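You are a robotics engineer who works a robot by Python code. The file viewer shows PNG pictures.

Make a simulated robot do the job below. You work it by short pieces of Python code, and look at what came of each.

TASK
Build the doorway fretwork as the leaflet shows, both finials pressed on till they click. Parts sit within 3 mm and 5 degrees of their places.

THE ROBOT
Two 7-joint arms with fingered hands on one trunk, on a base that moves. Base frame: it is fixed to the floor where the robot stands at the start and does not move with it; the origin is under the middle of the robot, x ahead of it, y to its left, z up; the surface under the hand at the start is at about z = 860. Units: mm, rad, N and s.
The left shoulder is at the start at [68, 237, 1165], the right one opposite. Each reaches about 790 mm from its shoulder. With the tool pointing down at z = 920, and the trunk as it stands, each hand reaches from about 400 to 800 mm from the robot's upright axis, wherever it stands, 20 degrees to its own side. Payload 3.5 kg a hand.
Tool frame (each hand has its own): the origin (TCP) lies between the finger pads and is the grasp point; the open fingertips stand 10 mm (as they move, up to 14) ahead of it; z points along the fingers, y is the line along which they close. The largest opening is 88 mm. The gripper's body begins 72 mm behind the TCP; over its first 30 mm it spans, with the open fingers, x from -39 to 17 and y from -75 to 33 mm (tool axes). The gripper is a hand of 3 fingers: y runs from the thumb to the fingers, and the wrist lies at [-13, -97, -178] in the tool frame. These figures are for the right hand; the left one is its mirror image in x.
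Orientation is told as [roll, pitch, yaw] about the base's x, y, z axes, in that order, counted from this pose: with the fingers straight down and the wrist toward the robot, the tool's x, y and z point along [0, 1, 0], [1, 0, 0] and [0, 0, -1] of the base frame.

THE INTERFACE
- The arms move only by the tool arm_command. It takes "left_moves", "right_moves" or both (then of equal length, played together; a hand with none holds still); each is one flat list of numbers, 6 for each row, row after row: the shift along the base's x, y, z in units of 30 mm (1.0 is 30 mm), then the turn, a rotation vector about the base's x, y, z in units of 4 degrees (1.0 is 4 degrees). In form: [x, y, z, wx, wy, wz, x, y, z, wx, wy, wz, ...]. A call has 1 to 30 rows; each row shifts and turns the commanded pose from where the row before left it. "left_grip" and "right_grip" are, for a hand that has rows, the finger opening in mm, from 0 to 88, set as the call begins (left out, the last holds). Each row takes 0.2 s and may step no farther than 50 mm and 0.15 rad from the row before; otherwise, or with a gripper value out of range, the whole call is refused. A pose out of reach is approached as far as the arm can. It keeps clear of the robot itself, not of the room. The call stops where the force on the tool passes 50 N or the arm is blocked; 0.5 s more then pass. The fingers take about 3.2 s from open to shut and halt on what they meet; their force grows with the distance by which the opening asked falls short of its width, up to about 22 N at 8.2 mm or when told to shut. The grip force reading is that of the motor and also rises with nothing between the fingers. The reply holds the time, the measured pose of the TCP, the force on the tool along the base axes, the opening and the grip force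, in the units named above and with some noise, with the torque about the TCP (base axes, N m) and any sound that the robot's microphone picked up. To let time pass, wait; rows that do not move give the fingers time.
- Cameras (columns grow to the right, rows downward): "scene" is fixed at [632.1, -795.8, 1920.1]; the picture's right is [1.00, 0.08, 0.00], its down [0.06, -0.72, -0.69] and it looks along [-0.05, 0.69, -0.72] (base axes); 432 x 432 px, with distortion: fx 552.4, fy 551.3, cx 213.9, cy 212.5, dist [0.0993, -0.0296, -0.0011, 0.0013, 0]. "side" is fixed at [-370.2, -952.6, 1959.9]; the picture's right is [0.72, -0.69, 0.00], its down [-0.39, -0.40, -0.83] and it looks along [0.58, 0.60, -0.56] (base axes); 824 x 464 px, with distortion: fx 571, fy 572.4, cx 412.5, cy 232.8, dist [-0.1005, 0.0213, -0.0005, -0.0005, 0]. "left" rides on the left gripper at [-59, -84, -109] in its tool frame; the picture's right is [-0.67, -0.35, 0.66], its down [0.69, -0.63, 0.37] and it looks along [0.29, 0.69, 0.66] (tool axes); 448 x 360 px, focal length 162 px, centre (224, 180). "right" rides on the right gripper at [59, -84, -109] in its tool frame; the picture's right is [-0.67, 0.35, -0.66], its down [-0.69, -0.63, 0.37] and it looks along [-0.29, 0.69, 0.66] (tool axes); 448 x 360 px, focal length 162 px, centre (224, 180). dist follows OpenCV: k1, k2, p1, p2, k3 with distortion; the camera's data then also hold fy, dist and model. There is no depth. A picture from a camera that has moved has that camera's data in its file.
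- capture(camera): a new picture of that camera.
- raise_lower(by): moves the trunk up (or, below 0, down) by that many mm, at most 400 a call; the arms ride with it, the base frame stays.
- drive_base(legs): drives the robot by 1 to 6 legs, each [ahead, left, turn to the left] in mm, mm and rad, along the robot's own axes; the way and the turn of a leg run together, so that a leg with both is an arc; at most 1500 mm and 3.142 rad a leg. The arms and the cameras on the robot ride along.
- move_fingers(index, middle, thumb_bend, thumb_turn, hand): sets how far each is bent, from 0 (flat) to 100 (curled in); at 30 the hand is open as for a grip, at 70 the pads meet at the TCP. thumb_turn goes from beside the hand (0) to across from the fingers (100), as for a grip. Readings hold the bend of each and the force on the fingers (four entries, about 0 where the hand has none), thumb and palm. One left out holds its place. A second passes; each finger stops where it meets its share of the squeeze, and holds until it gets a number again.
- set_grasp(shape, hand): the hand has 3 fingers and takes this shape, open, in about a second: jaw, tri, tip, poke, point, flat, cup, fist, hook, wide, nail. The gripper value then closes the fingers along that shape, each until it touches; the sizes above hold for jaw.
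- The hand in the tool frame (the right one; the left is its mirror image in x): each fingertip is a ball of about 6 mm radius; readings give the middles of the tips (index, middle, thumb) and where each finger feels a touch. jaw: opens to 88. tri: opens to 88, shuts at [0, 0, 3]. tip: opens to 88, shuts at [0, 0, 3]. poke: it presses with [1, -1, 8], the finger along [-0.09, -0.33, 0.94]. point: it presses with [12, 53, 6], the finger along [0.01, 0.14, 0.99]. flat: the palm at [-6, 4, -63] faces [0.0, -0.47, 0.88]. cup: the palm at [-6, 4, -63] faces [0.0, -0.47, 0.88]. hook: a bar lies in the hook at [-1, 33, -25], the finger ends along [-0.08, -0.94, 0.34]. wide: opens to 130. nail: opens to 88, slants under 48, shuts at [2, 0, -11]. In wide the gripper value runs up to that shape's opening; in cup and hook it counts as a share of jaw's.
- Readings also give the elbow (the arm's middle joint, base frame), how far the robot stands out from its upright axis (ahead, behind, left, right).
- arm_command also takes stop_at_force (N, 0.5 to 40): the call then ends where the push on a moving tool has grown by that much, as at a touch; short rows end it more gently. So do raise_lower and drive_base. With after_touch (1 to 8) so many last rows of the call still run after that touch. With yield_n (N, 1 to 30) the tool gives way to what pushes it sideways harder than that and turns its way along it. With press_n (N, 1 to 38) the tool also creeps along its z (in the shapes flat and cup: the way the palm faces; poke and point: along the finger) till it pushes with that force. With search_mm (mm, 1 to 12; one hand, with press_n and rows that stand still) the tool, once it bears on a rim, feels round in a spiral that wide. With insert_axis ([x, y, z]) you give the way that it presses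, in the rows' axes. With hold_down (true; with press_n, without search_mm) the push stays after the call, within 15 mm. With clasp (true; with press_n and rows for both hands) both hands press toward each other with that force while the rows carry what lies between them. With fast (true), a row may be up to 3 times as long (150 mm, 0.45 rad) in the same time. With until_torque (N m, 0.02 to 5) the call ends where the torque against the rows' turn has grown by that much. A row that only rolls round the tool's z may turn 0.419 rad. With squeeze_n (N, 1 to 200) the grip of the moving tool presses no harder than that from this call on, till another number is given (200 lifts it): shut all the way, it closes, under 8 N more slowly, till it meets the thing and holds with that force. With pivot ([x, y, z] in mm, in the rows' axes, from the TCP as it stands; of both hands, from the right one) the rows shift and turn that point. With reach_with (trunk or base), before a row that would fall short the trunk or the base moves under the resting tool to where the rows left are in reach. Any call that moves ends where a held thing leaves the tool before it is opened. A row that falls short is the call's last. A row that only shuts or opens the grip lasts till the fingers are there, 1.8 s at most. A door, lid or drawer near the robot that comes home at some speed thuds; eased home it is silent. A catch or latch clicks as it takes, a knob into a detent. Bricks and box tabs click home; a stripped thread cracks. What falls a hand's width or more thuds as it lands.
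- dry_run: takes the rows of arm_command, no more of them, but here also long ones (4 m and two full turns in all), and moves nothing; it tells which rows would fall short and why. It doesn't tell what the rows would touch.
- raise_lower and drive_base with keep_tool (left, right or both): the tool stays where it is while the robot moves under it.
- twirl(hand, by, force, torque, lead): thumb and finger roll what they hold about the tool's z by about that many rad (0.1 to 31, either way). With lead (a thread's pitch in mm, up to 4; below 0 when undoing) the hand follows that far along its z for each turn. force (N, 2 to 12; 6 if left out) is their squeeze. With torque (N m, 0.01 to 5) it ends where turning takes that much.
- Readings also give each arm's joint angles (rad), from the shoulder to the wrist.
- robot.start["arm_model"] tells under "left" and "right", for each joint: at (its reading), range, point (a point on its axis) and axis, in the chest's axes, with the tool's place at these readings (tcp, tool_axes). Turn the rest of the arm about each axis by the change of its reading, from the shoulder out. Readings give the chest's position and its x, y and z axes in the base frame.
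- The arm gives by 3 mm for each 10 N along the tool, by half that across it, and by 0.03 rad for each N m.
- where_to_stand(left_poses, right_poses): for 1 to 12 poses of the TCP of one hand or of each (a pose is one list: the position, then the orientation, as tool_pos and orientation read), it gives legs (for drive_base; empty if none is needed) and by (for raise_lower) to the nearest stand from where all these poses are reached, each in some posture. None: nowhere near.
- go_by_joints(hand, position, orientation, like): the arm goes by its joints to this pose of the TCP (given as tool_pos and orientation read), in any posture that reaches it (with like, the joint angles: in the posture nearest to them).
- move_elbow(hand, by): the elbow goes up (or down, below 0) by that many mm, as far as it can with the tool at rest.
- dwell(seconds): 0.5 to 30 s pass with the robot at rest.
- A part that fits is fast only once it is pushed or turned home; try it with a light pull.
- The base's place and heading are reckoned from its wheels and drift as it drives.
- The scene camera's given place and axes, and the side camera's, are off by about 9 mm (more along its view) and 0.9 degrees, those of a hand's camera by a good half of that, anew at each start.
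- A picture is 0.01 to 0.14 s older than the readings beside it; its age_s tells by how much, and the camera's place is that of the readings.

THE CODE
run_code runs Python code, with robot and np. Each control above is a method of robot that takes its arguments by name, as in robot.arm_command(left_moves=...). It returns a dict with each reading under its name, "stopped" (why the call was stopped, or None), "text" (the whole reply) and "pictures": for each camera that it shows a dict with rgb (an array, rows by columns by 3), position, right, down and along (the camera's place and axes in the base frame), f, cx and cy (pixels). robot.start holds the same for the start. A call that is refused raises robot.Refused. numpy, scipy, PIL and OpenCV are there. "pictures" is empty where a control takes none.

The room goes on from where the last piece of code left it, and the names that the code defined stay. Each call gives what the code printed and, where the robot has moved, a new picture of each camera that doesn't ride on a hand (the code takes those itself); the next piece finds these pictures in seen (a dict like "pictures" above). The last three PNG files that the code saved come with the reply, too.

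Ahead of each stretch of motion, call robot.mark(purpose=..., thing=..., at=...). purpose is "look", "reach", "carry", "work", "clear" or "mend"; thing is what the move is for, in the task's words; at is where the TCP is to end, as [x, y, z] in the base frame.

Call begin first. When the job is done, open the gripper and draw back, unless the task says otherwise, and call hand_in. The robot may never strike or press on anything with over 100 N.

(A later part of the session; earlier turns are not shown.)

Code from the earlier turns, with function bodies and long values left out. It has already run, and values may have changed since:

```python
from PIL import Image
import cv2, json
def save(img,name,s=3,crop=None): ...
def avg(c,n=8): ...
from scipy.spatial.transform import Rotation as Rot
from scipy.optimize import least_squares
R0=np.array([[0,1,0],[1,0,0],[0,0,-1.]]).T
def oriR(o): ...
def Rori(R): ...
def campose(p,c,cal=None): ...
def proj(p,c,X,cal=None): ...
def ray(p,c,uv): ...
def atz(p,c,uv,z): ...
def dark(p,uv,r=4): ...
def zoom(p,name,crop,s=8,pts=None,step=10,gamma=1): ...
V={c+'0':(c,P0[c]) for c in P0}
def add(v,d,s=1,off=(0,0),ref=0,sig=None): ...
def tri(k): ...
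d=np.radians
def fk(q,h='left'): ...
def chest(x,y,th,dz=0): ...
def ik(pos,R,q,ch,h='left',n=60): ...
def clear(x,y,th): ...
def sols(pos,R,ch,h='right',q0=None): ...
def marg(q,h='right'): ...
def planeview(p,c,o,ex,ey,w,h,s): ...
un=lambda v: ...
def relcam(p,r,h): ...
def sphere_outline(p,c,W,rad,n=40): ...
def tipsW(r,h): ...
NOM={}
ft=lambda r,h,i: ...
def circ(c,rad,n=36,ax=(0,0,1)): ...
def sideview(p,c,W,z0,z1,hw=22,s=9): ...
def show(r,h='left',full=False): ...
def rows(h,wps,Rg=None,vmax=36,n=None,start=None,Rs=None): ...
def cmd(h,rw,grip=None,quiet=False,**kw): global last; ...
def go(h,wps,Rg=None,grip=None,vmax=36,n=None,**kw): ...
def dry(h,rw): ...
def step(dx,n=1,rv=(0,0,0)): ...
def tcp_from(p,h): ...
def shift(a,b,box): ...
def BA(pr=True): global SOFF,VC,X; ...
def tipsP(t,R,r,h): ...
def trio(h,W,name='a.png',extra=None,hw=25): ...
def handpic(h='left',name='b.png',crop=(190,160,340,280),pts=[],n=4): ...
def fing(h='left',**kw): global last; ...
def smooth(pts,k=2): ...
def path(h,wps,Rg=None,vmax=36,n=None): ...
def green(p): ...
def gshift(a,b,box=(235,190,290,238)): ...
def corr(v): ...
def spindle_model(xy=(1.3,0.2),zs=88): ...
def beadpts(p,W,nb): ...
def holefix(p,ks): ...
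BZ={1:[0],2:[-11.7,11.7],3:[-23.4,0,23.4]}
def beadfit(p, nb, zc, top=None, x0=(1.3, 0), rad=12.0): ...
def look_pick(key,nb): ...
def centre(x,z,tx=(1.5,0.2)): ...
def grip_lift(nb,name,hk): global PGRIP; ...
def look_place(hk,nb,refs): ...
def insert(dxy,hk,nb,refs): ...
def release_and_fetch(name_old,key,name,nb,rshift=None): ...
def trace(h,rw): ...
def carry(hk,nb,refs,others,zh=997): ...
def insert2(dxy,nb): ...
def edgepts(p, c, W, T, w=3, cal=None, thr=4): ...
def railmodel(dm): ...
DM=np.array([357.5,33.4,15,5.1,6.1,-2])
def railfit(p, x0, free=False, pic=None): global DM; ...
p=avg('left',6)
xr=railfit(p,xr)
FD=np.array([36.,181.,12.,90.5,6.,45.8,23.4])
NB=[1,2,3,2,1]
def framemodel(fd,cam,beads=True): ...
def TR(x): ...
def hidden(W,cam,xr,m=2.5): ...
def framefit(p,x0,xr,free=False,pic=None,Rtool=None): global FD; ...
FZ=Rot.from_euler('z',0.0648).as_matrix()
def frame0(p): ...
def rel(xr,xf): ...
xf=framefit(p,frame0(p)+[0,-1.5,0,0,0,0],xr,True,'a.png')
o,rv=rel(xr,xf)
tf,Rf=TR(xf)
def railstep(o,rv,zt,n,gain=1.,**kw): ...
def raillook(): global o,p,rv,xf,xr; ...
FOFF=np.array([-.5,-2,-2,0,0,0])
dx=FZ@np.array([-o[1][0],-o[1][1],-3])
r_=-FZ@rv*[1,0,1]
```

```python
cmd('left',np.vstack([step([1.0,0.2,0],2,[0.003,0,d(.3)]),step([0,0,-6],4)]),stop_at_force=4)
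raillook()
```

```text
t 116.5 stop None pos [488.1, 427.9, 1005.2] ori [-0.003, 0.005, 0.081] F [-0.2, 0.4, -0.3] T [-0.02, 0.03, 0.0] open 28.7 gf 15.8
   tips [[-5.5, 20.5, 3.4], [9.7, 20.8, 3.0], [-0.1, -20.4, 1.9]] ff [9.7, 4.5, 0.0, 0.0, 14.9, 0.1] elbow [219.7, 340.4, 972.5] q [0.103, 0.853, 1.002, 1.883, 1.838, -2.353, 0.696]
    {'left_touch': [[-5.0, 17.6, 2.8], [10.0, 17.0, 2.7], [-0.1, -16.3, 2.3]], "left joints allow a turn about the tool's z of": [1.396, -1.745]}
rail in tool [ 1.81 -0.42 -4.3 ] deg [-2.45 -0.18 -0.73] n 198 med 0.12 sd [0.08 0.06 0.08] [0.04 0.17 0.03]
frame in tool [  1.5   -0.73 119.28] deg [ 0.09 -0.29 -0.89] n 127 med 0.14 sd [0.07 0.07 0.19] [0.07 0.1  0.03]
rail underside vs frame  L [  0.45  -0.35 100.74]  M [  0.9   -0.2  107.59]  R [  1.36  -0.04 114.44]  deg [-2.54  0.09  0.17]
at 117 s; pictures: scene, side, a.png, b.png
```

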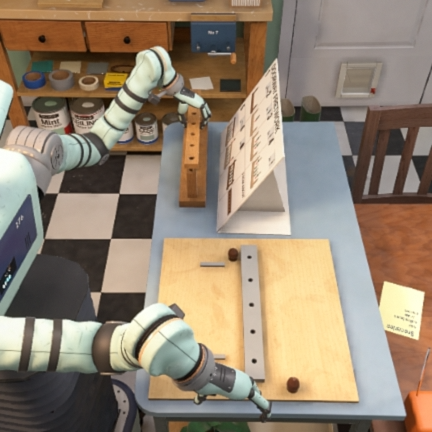

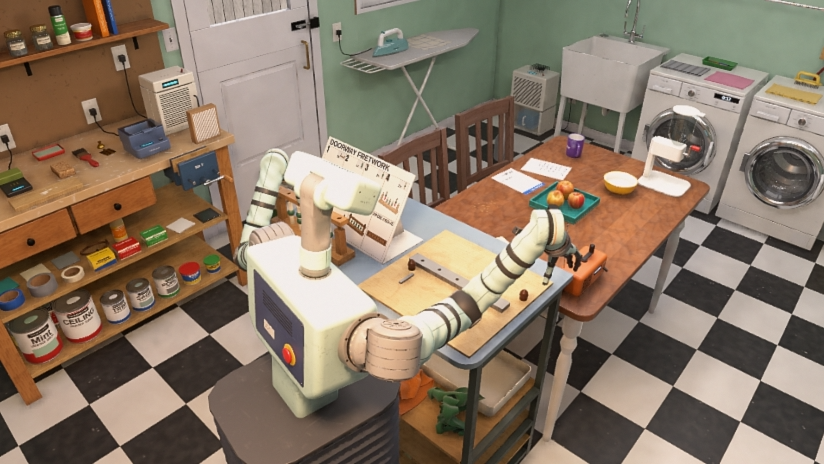

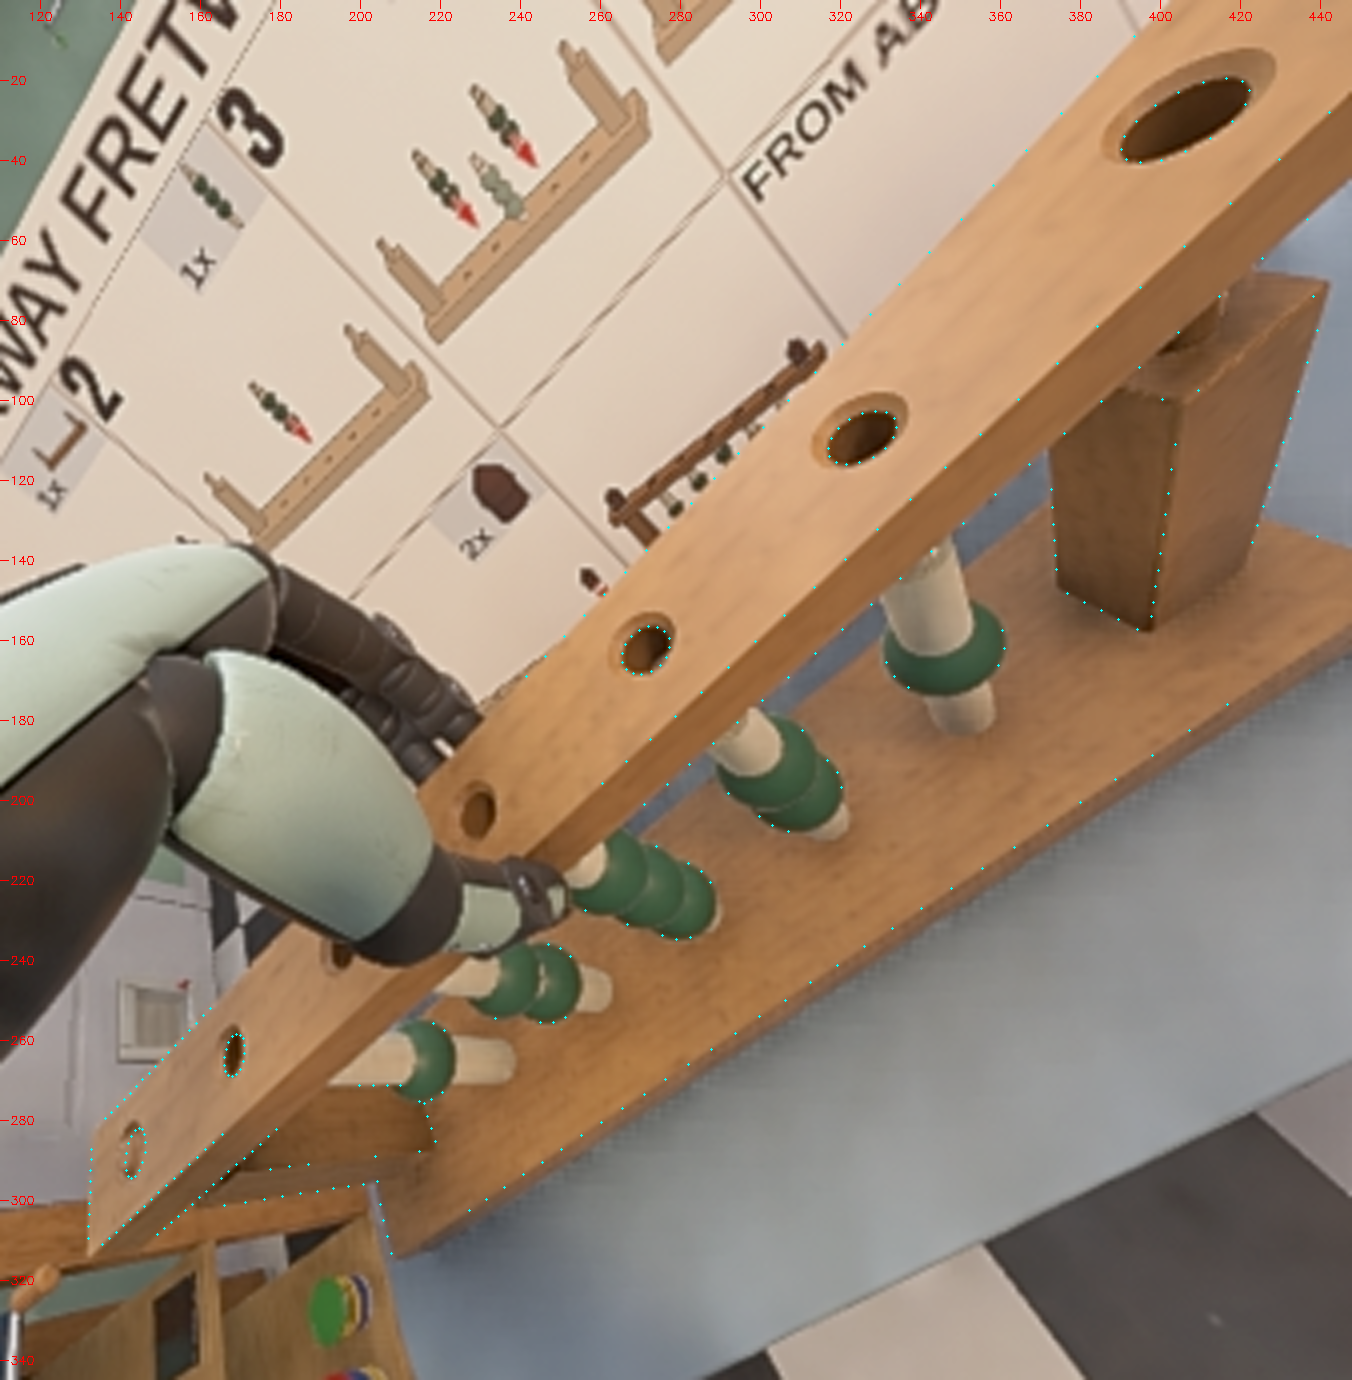

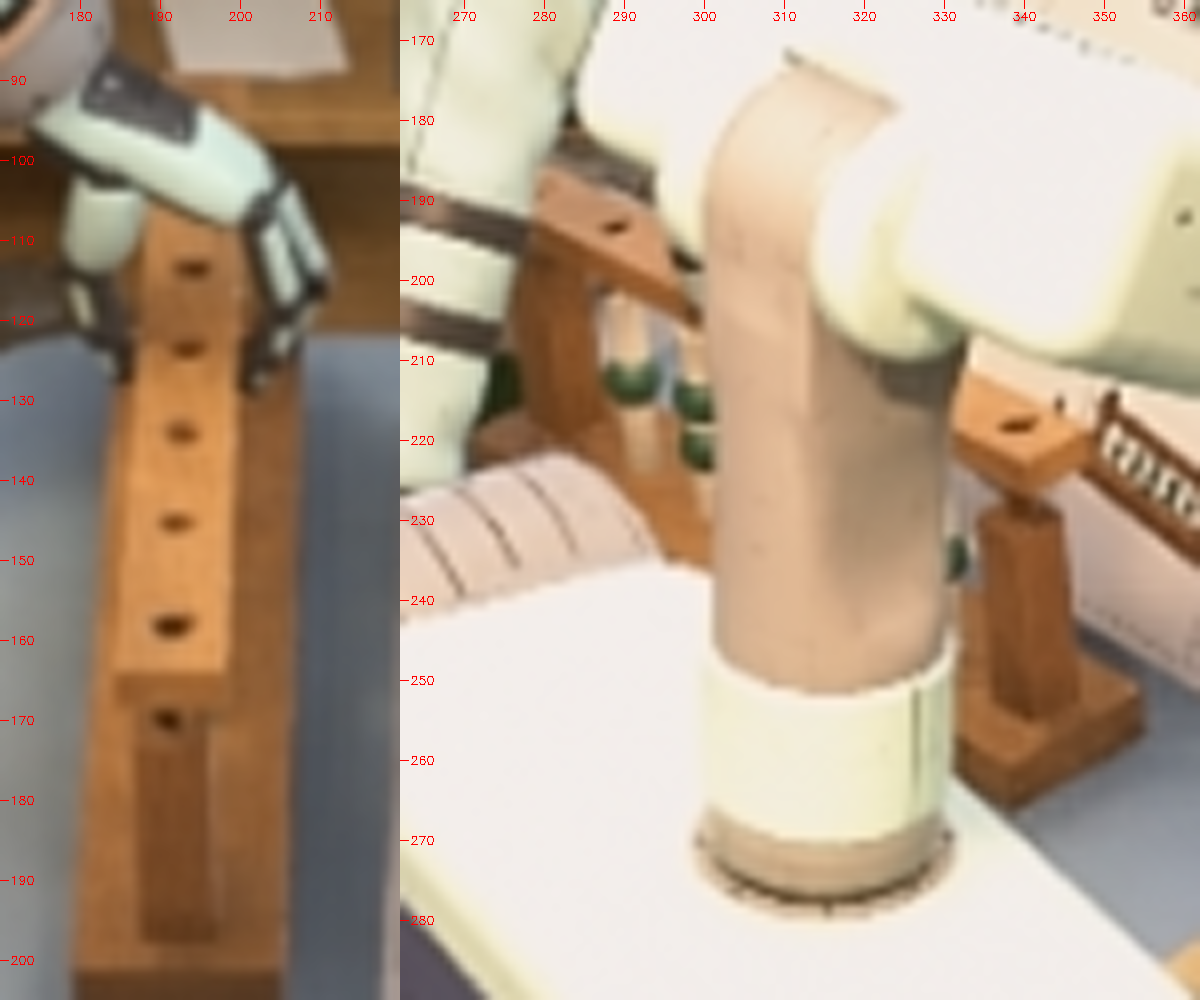

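```python
cmd('left',np.vstack([step([-.7,0.1,0],3,[d(.8),0,d(-.08)]),step([0,-0.2,0],4,[d(1.7),0,0])]),stop_at_force=5)
xr[3]+=0
raillook()
```

```text
t 118.2 stop None pos [487.6, 427.4, 1005.1] ori [0.034, 0.006, 0.079] F [-1.2, 1.0, -1.4] T [0.02, 0.01, -0.02] open 28.5 gf 15.8
   tips [[-5.5, 20.5, 3.4], [9.7, 20.8, 3.0], [-0.1, -20.4, 1.9]] ff [9.8, 4.6, 0.1, 0.1, 14.8, 0.0] elbow [215.3, 341.6, 972.6] q [0.099, 0.846, 0.995, 1.911, 1.81, -2.354, 0.682]
    {'left_touch': [[-5.4, 16.9, 2.6], [9.0, 16.6, 3.9], [-0.5, -17.2, 1.4]], "left joints allow a turn about the tool's z of": [1.396, -2.443]}
rail in tool [ 1.15 -1.46 -6.27] deg [-2.2  -2.   -2.01] n 158 med 0.21 sd [0.17 0.08 0.12] [0.07 0.22 0.04]
frame in tool [ -2.06  -0.18 119.4 ] deg [-1.84 -0.15 -0.74] n 128 med 0.14 sd [0.07 0.07 0.18] [0.07 0.1  0.03]
rail underside vs frame  L [  3.07  -0.98 108.82]  M [ -0.45  -0.94 109.72]  R [ -3.98  -0.89 110.63]  deg [-0.36 -1.83 -1.3 ]
at 118 s; pictures: scene, side, a.png, b.png
```

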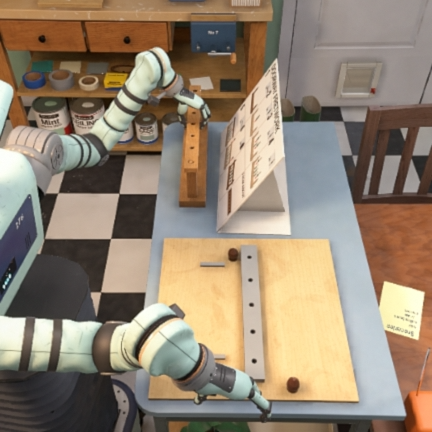

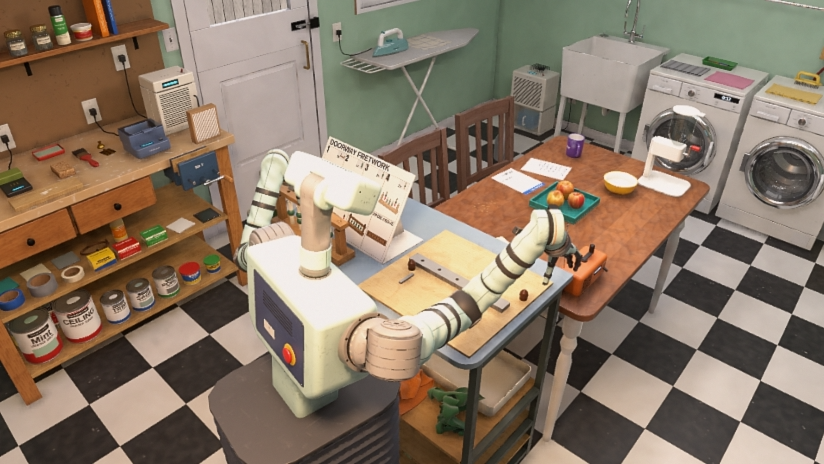

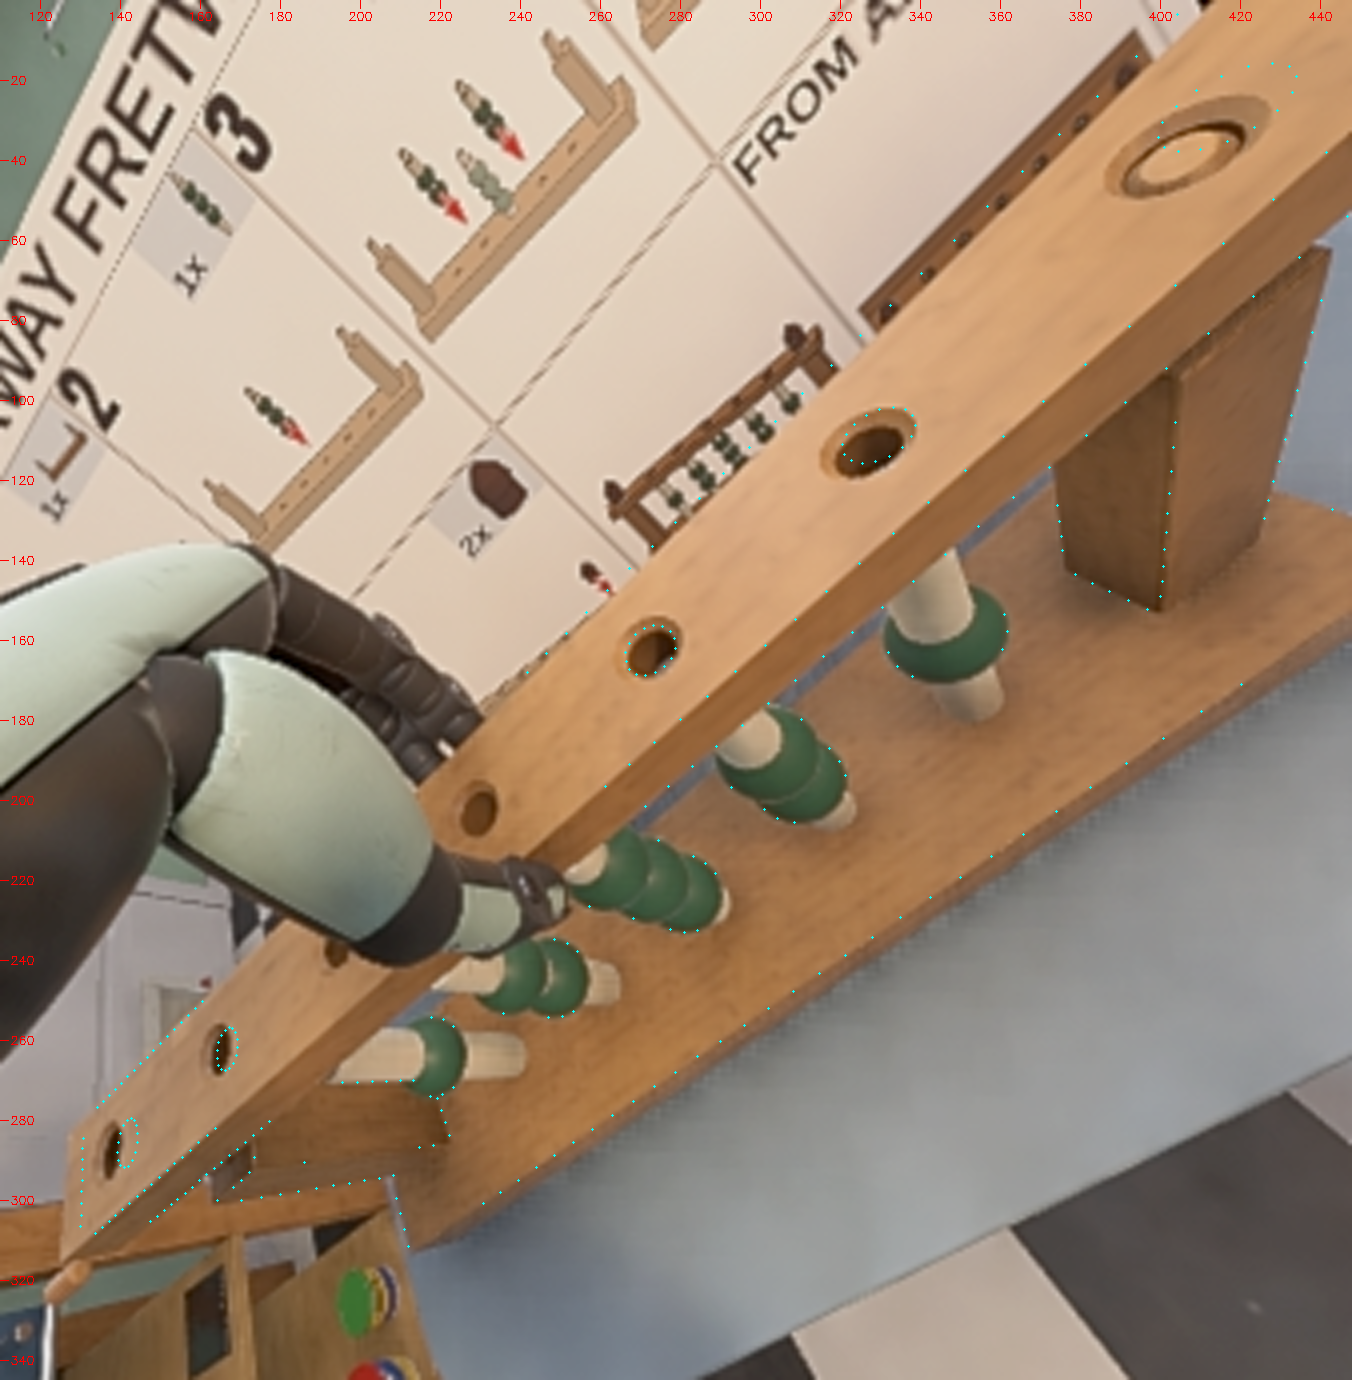

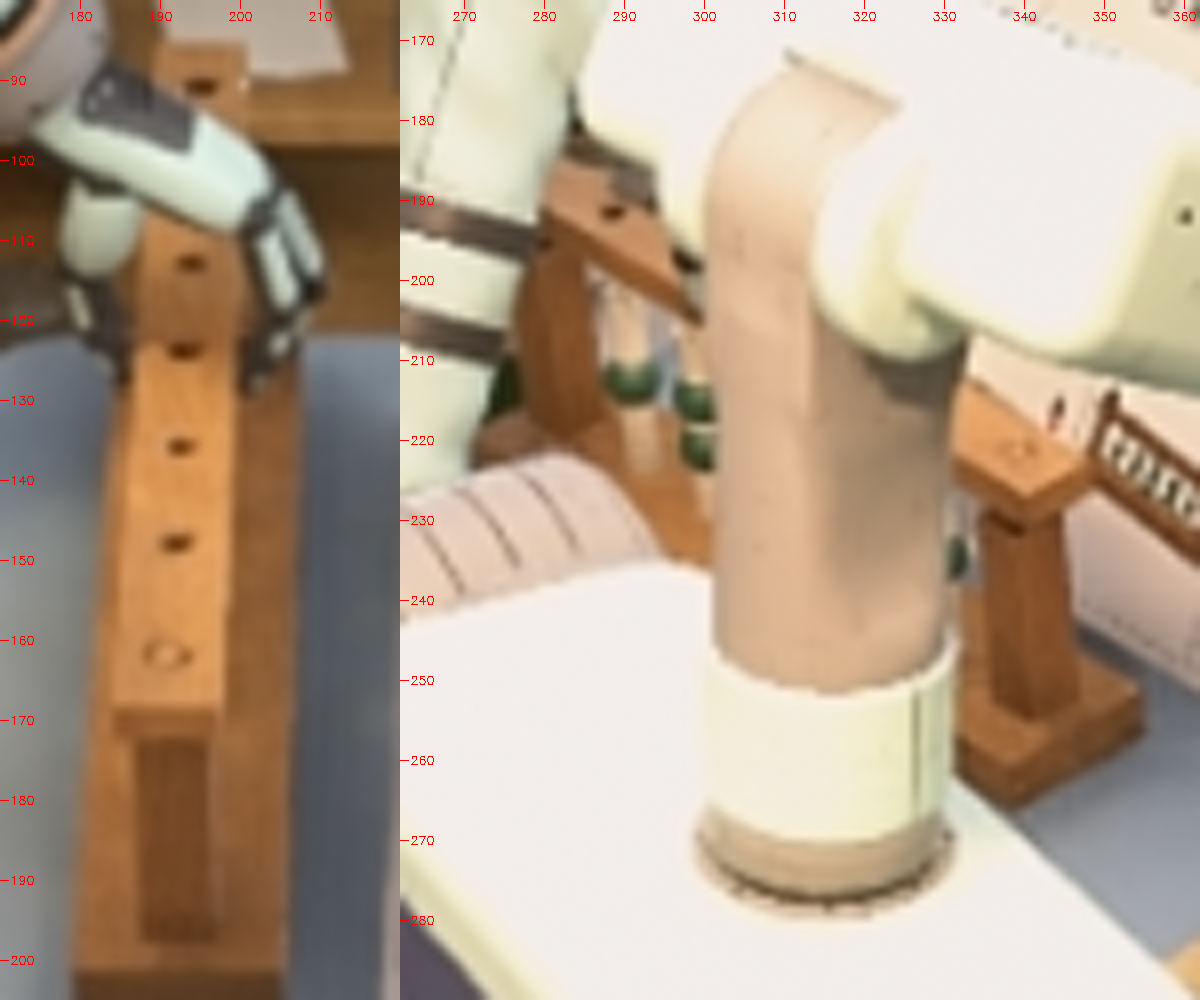

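```python
XR0=np.array([1.4,-.3,-4.25,0,-.005,-.011])
def raillook():
    global p,xr,xf,o,rv
    p=avg('left',6);xf=framefit(p,frame0(p)+FOFF,XR0);xr=railfit(p,XR0);xf=framefit(p,xf,xr,pic='a.png');o,rv=rel(xr,xf)
    ps=avg('scene');pd=avg('side')
    Image.fromarray(np.hstack([zoom(ps,None,(170,80,220,205),8),zoom(pd,None,(262,165,362,290),8)])).save('b.png')
raillook()
assert o[0][2]<114 and np.abs(o[:,:2]).max()<1.2
cmd('left',step([0,0.2,-3.5],4,[-rv[0],0,0]),stop_at_force=5)
raillook()
```

```text
frame in tool [ -2.06  -0.18 119.42] deg [-1.84 -0.15 -0.74] n 127 med 0.13 sd [0.07 0.07 0.18] [0.07 0.1  0.03]
rail in tool [ 1.46 -0.32 -4.2 ] deg [-0.1  -0.53 -0.76] n 202 med 0.11 sd [0.08 0.06 0.09] [0.04 0.16 0.03]
frame in tool [ -2.06  -0.18 119.41] deg [-1.84 -0.15 -0.74] n 128 med 0.13 sd [0.07 0.07 0.18] [0.07 0.1  0.03]
rail underside vs frame  L [  0.33  -0.04 112.35]  M [  0.27   0.03 107.67]  R [  0.2    0.11 102.98]  deg [ 1.74 -0.36 -0.03]
t 119.2 stop None pos [488.7, 426.3, 1002.0] ori [0.014, 0.007, 0.077] F [-0.6, 0.1, -1.8] T [-0.04, 0.01, -0.09] open 27.5 gf 15.7
   tips [[-4.3, 19.7, 3.9], [9.4, 20.4, 2.4], [-0.1, -20.4, 1.9]] ff [9.4, 5.4, 0.0, 0.0, 14.7, 0.0] elbow [215.0, 343.9, 971.6] q [0.098, 0.845, 0.998, 1.897, 1.82, -2.349, 0.681]
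    {'left_touch': [[-4.4, 16.6, 3.9], [9.3, 17.1, 2.7], [0.2, -16.7, 1.7]], "left joints allow a turn about the tool's z of": [1.396, -1.745]}
frame in tool [ -0.08   0.45 116.21] deg [-0.88 -0.46 -0.6 ] n 130 med 0.12 sd [0.07 0.06 0.18] [0.06 0.08 0.03]
rail in tool [ 1.39 -0.23 -3.93] deg [ 0.82 -0.34 -0.5 ] n 196 med 0.09 sd [0.08 0.07 0.09] [0.04 0.17 0.03]
frame in tool [ -0.08   0.45 116.21] deg [-0.88 -0.46 -0.6 ] n 130 med 0.12 sd [0.07 0.06 0.18] [0.06 0.08 0.03]
rail underside vs frame  L [  0.01   0.04 108.74]  M [  0.25   0.11 104.16]  R [ 0.49  0.18 99.58]  deg [1.7  0.13 0.09]
at 119 s; pictures: scene, side, a.png, b.png
```

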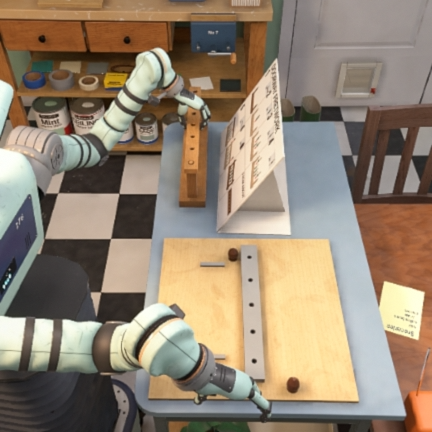

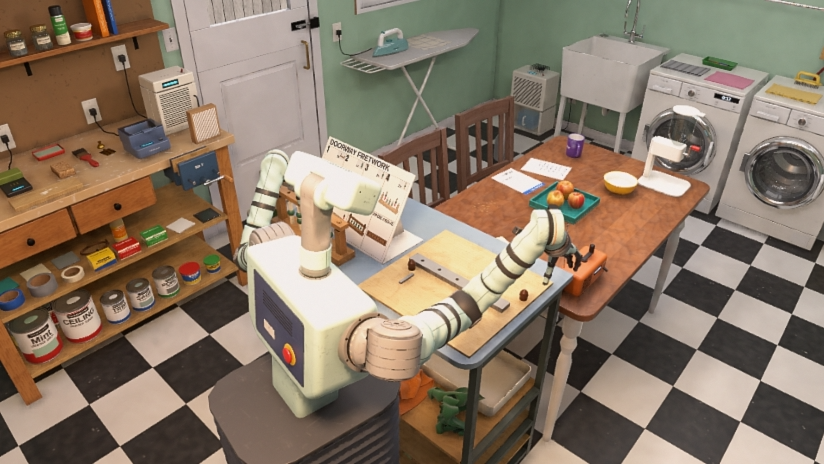

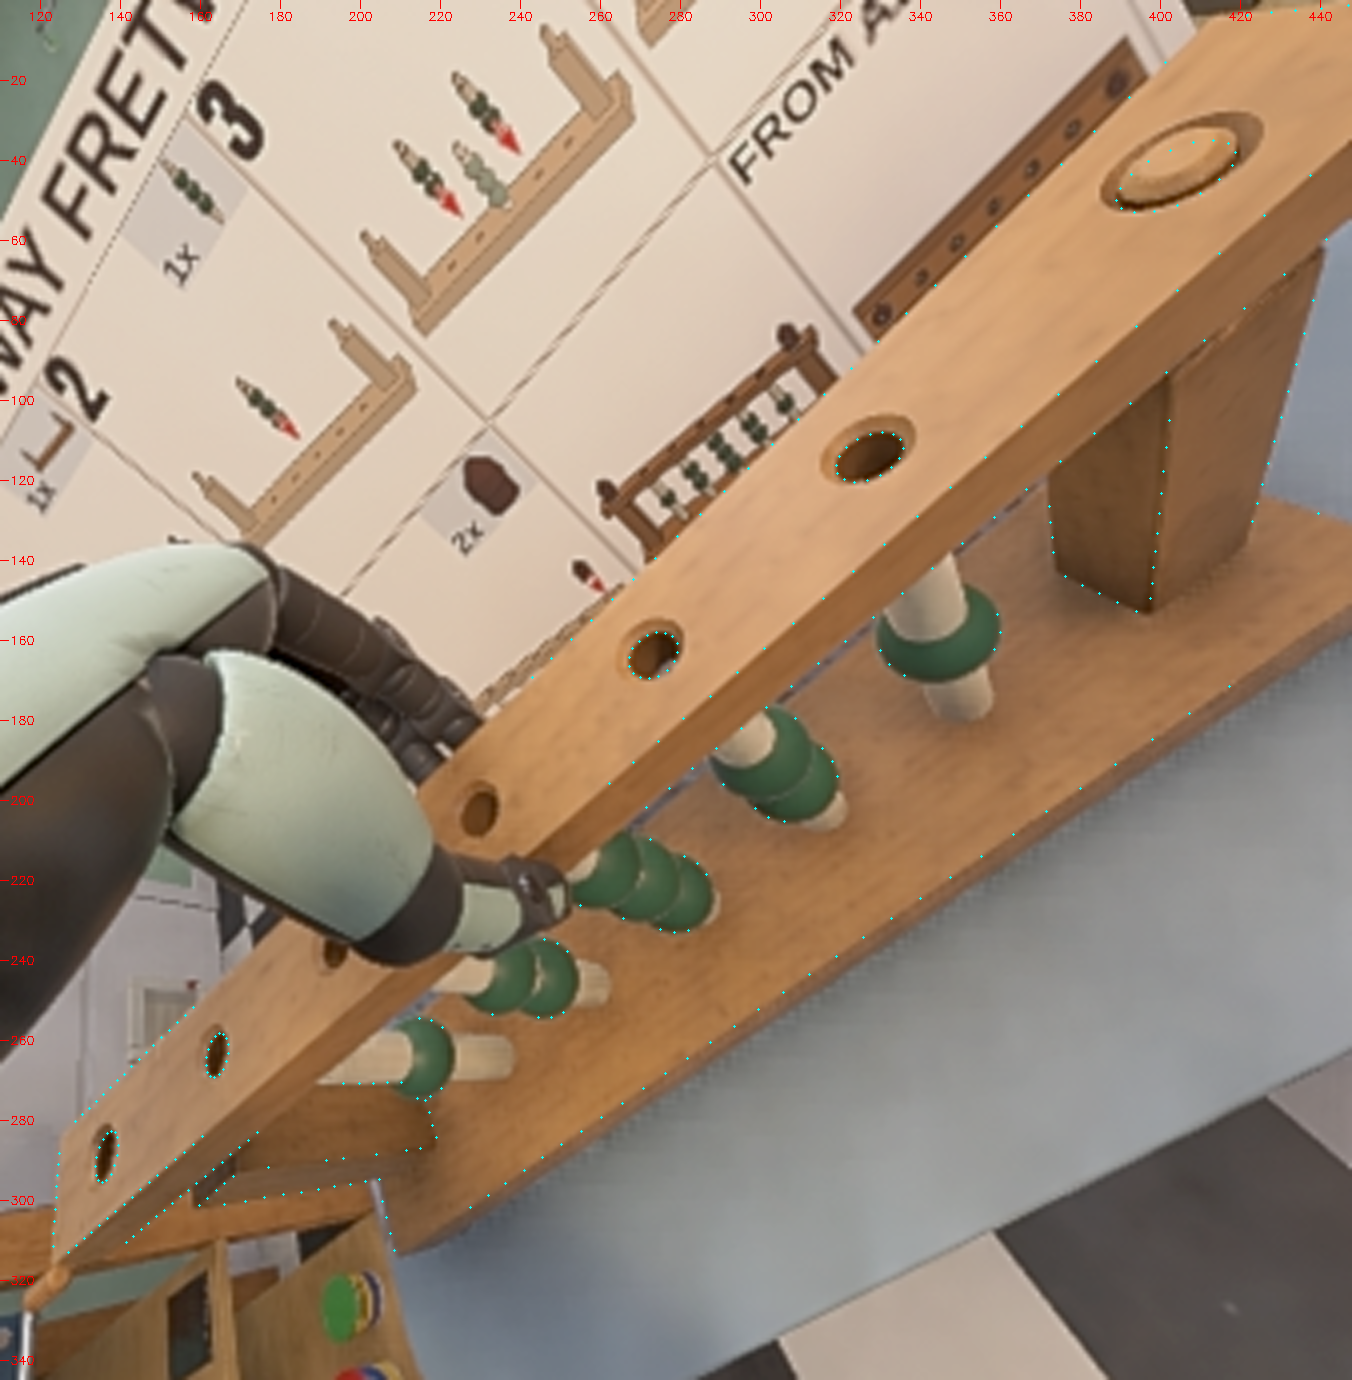

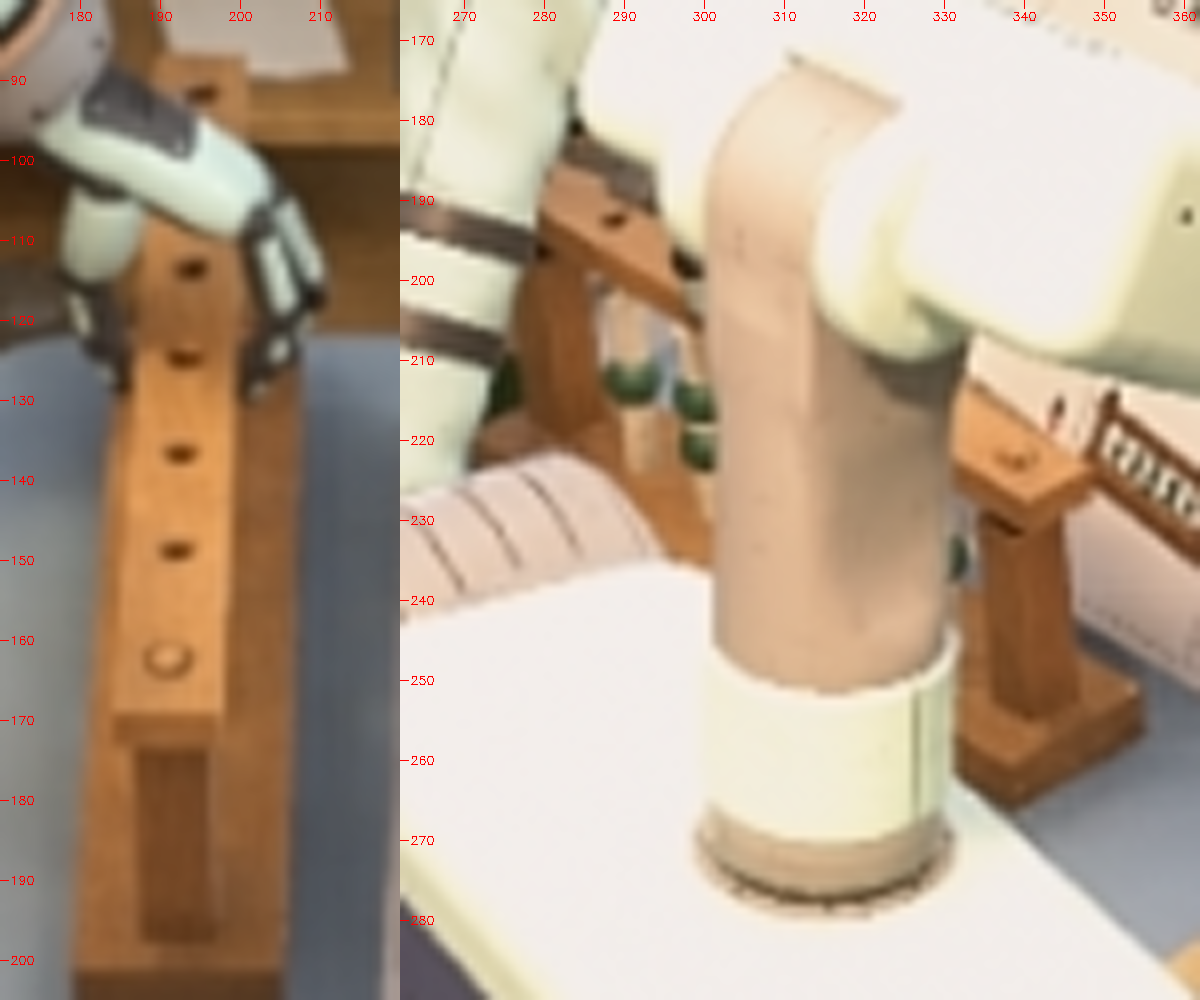

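```python
cmd('left',np.vstack([step([0,0,-4],3,[d(-.9),0,0]),step([0,0,-12.5],7)]),stop_at_force=6)
raillook()
```

```text
t 121.4 stop None pos [487.6, 427.6, 986.5] ori [-0.005, 0.01, 0.079] F [0.7, 2.3, 3.0] T [0.02, -0.05, -0.06] open 27.7 gf 16.6
   tips [[-4.3, 19.7, 3.9], [9.4, 20.4, 2.4], [-0.1, -20.4, 1.9]] ff [9.9, 6.0, 0.1, 0.0, 14.8, 0.0] elbow [220.7, 331.4, 958.3] q [0.115, 0.796, 1.005, 1.887, 1.789, -2.351, 0.648]
    {'left_touch': [[-3.7, 16.7, 3.7], [8.5, 16.9, 2.4], [-0.8, -16.3, 1.9]], "left joints allow a turn about the tool's z of": [1.396, -1.745]}
frame in tool [  2.04   0.11 101.54] deg [ 0.31 -0.53 -0.75] n 107 med 0.13 sd [0.09 0.07 0.21] [0.07 0.08 0.03]
rail in tool [ 3.4  -1.13 -5.15] deg [-0.19 -0.49 -0.92] n 175 med 0.22 sd [0.16 0.08 0.12] [0.06 0.22 0.04]
frame in tool [  2.03   0.11 101.54] deg [ 0.31 -0.53 -0.75] n 106 med 0.13 sd [0.09 0.07 0.21] [0.07 0.08 0.03]
rail underside vs frame  L [ 0.18  1.79 89.33]  M [-0.28  1.8  90.69]  R [-0.74  1.8  92.05]  deg [-0.5   0.04 -0.17]
at 121 s; pictures: scene, side, a.png, b.png
```

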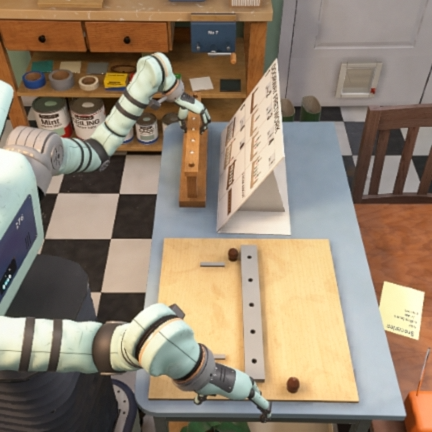

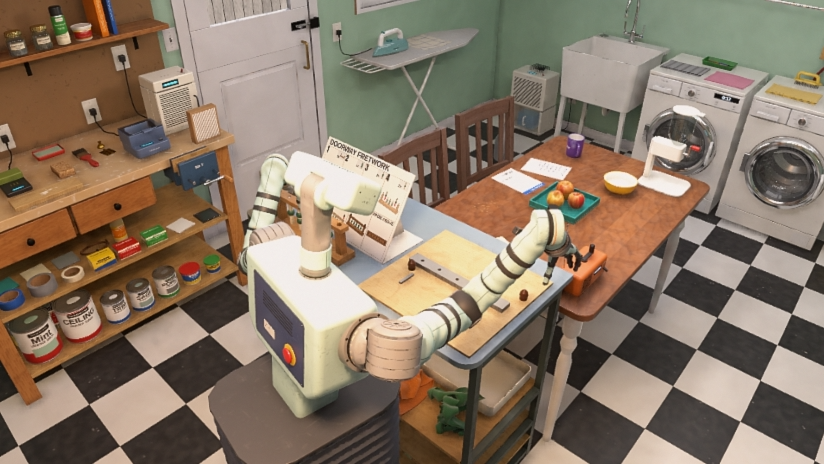

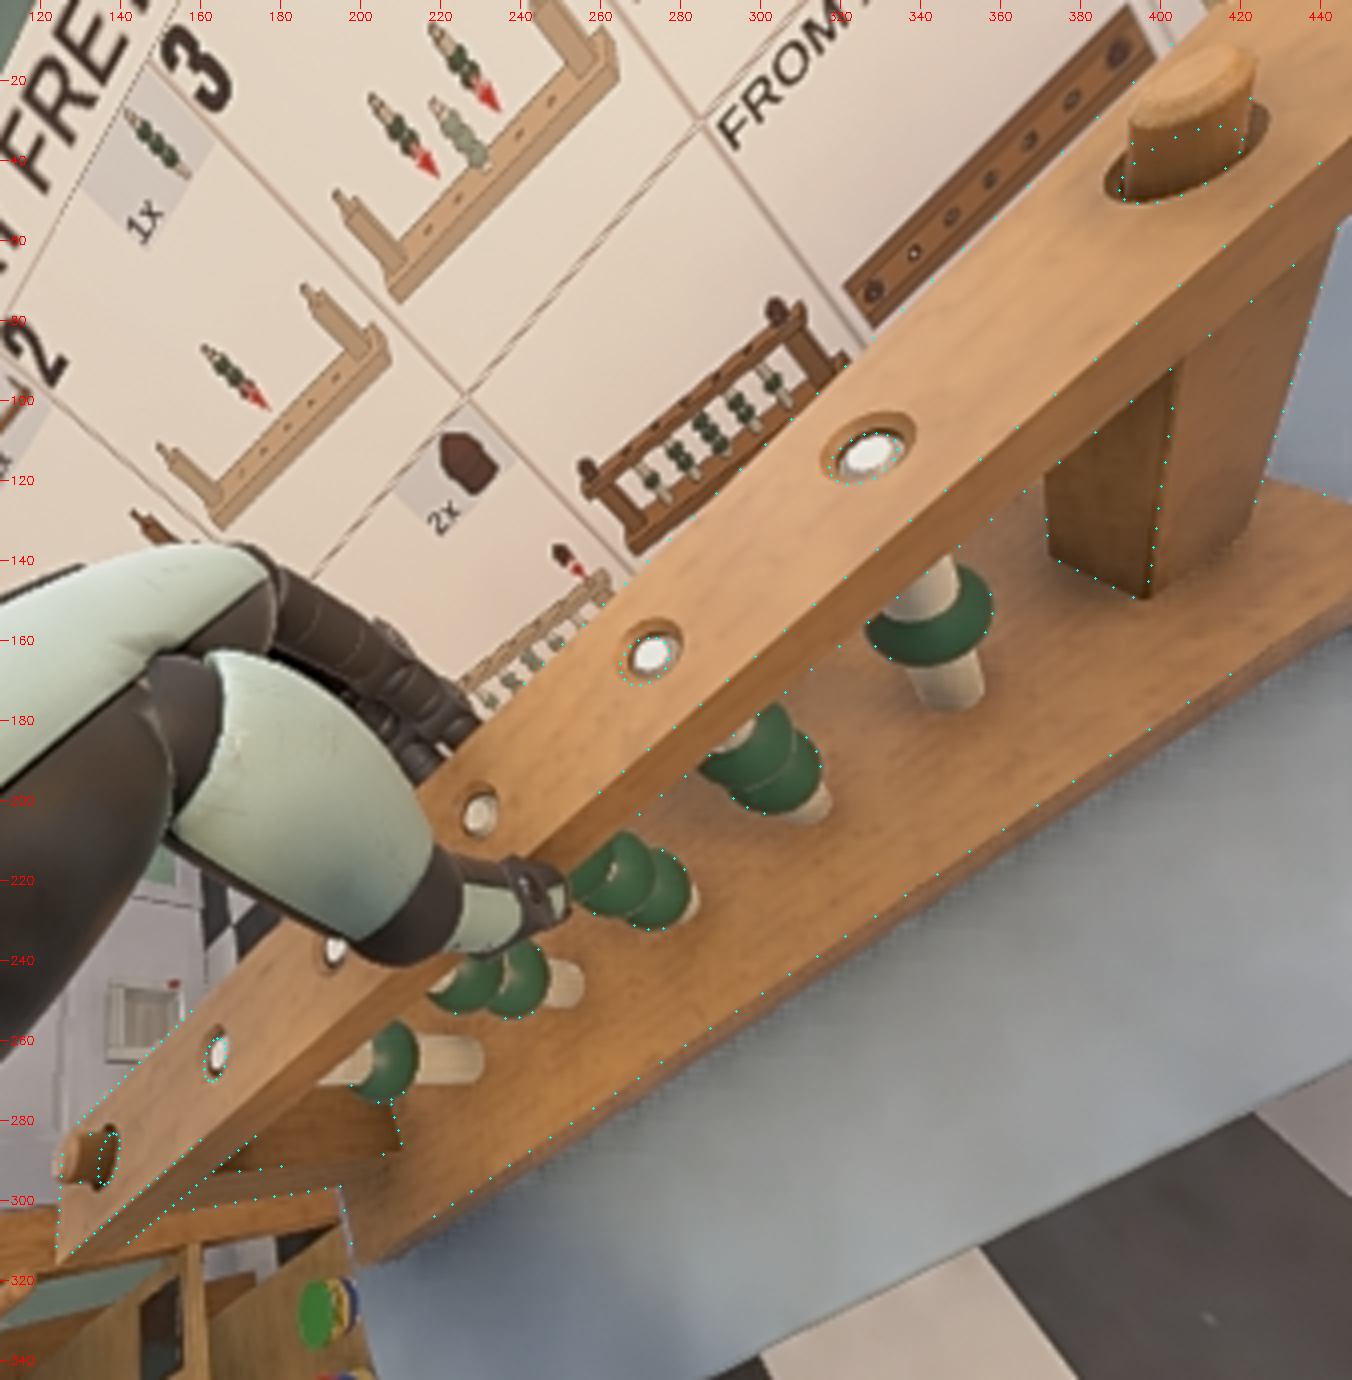

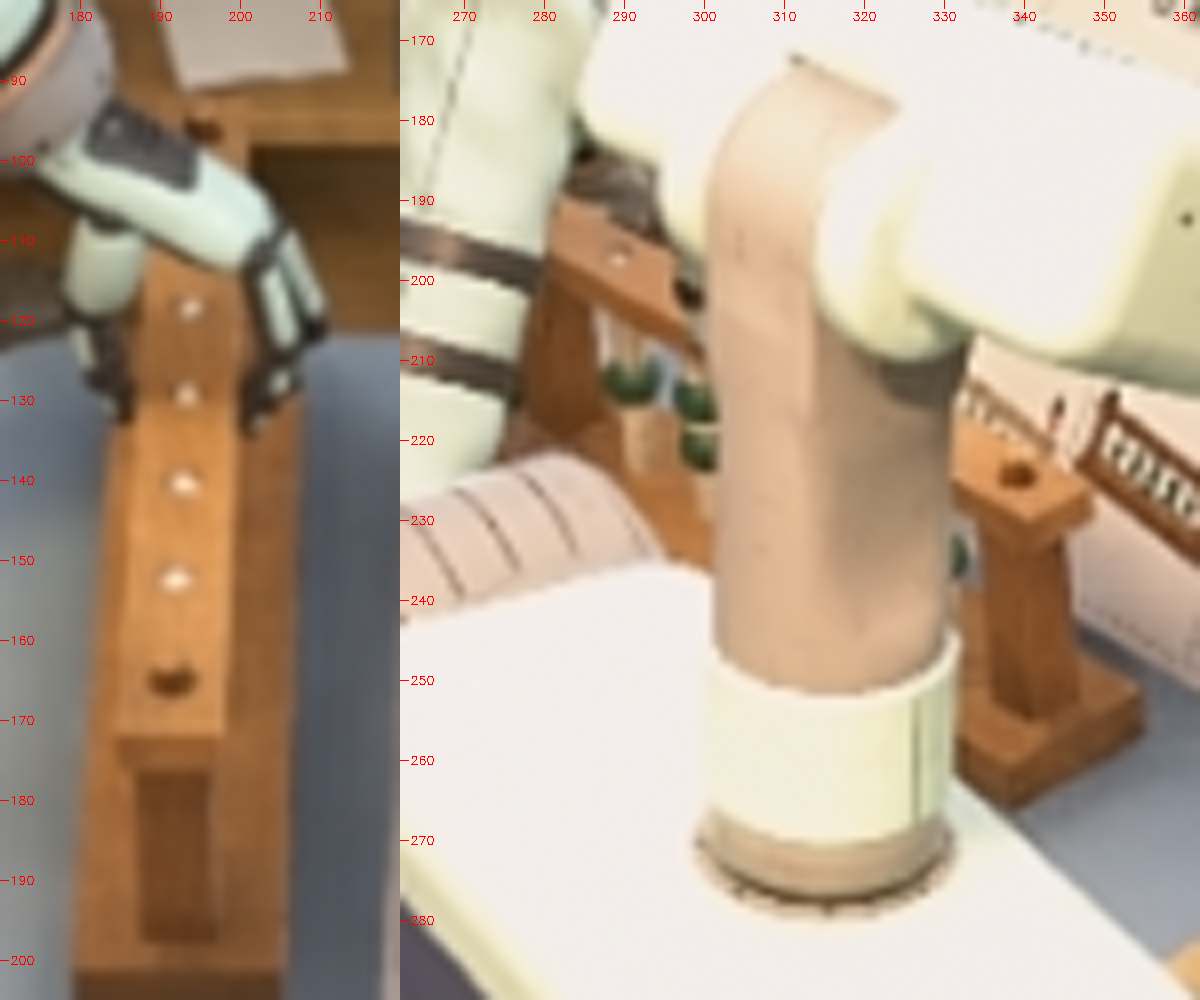

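```python
PRAIL=p
ex=un(X['lTR']-X['lTL']);ey=un(X['lBL']-X['lTL'])
ic=planeview(PRAIL,'left',X['lTL']+175*ex+150*ey,ex,ey,45,45,12)
def lookat(p,c,W,hw=24,s=11):
    t,_=campose(p,c);a=un(W-t);ex=un(np.cross(a,[0,0,1.]));ey=np.cross(a,ex)
    im=planeview(p,c,W-hw*ex-hw*ey,ex,ey,2*hw,2*hw,s);print('elev',np.degrees(np.arcsin(-a[2])).round())
    return (255*(im/255.)**.55).astype(np.uint8)
L=[lookat(corr(v),V[v][0],X[k]) for v,k in(('left3','f1'),('left1','f2'),('right0','f1'),('left0','f1'),('right1','f2'))]
ic=cv2.resize((255*(ic/255.)**.7).astype(np.uint8),L[0].shape[:2])
Image.fromarray(np.vstack([np.hstack([ic]+L[:2]),np.hstack(L[2:])])).save('a.png')
```

```text
elev 68.0
elev 44.0
elev 57.0
elev 54.0
elev 60.0
at 121 s; pictures: a.png
```

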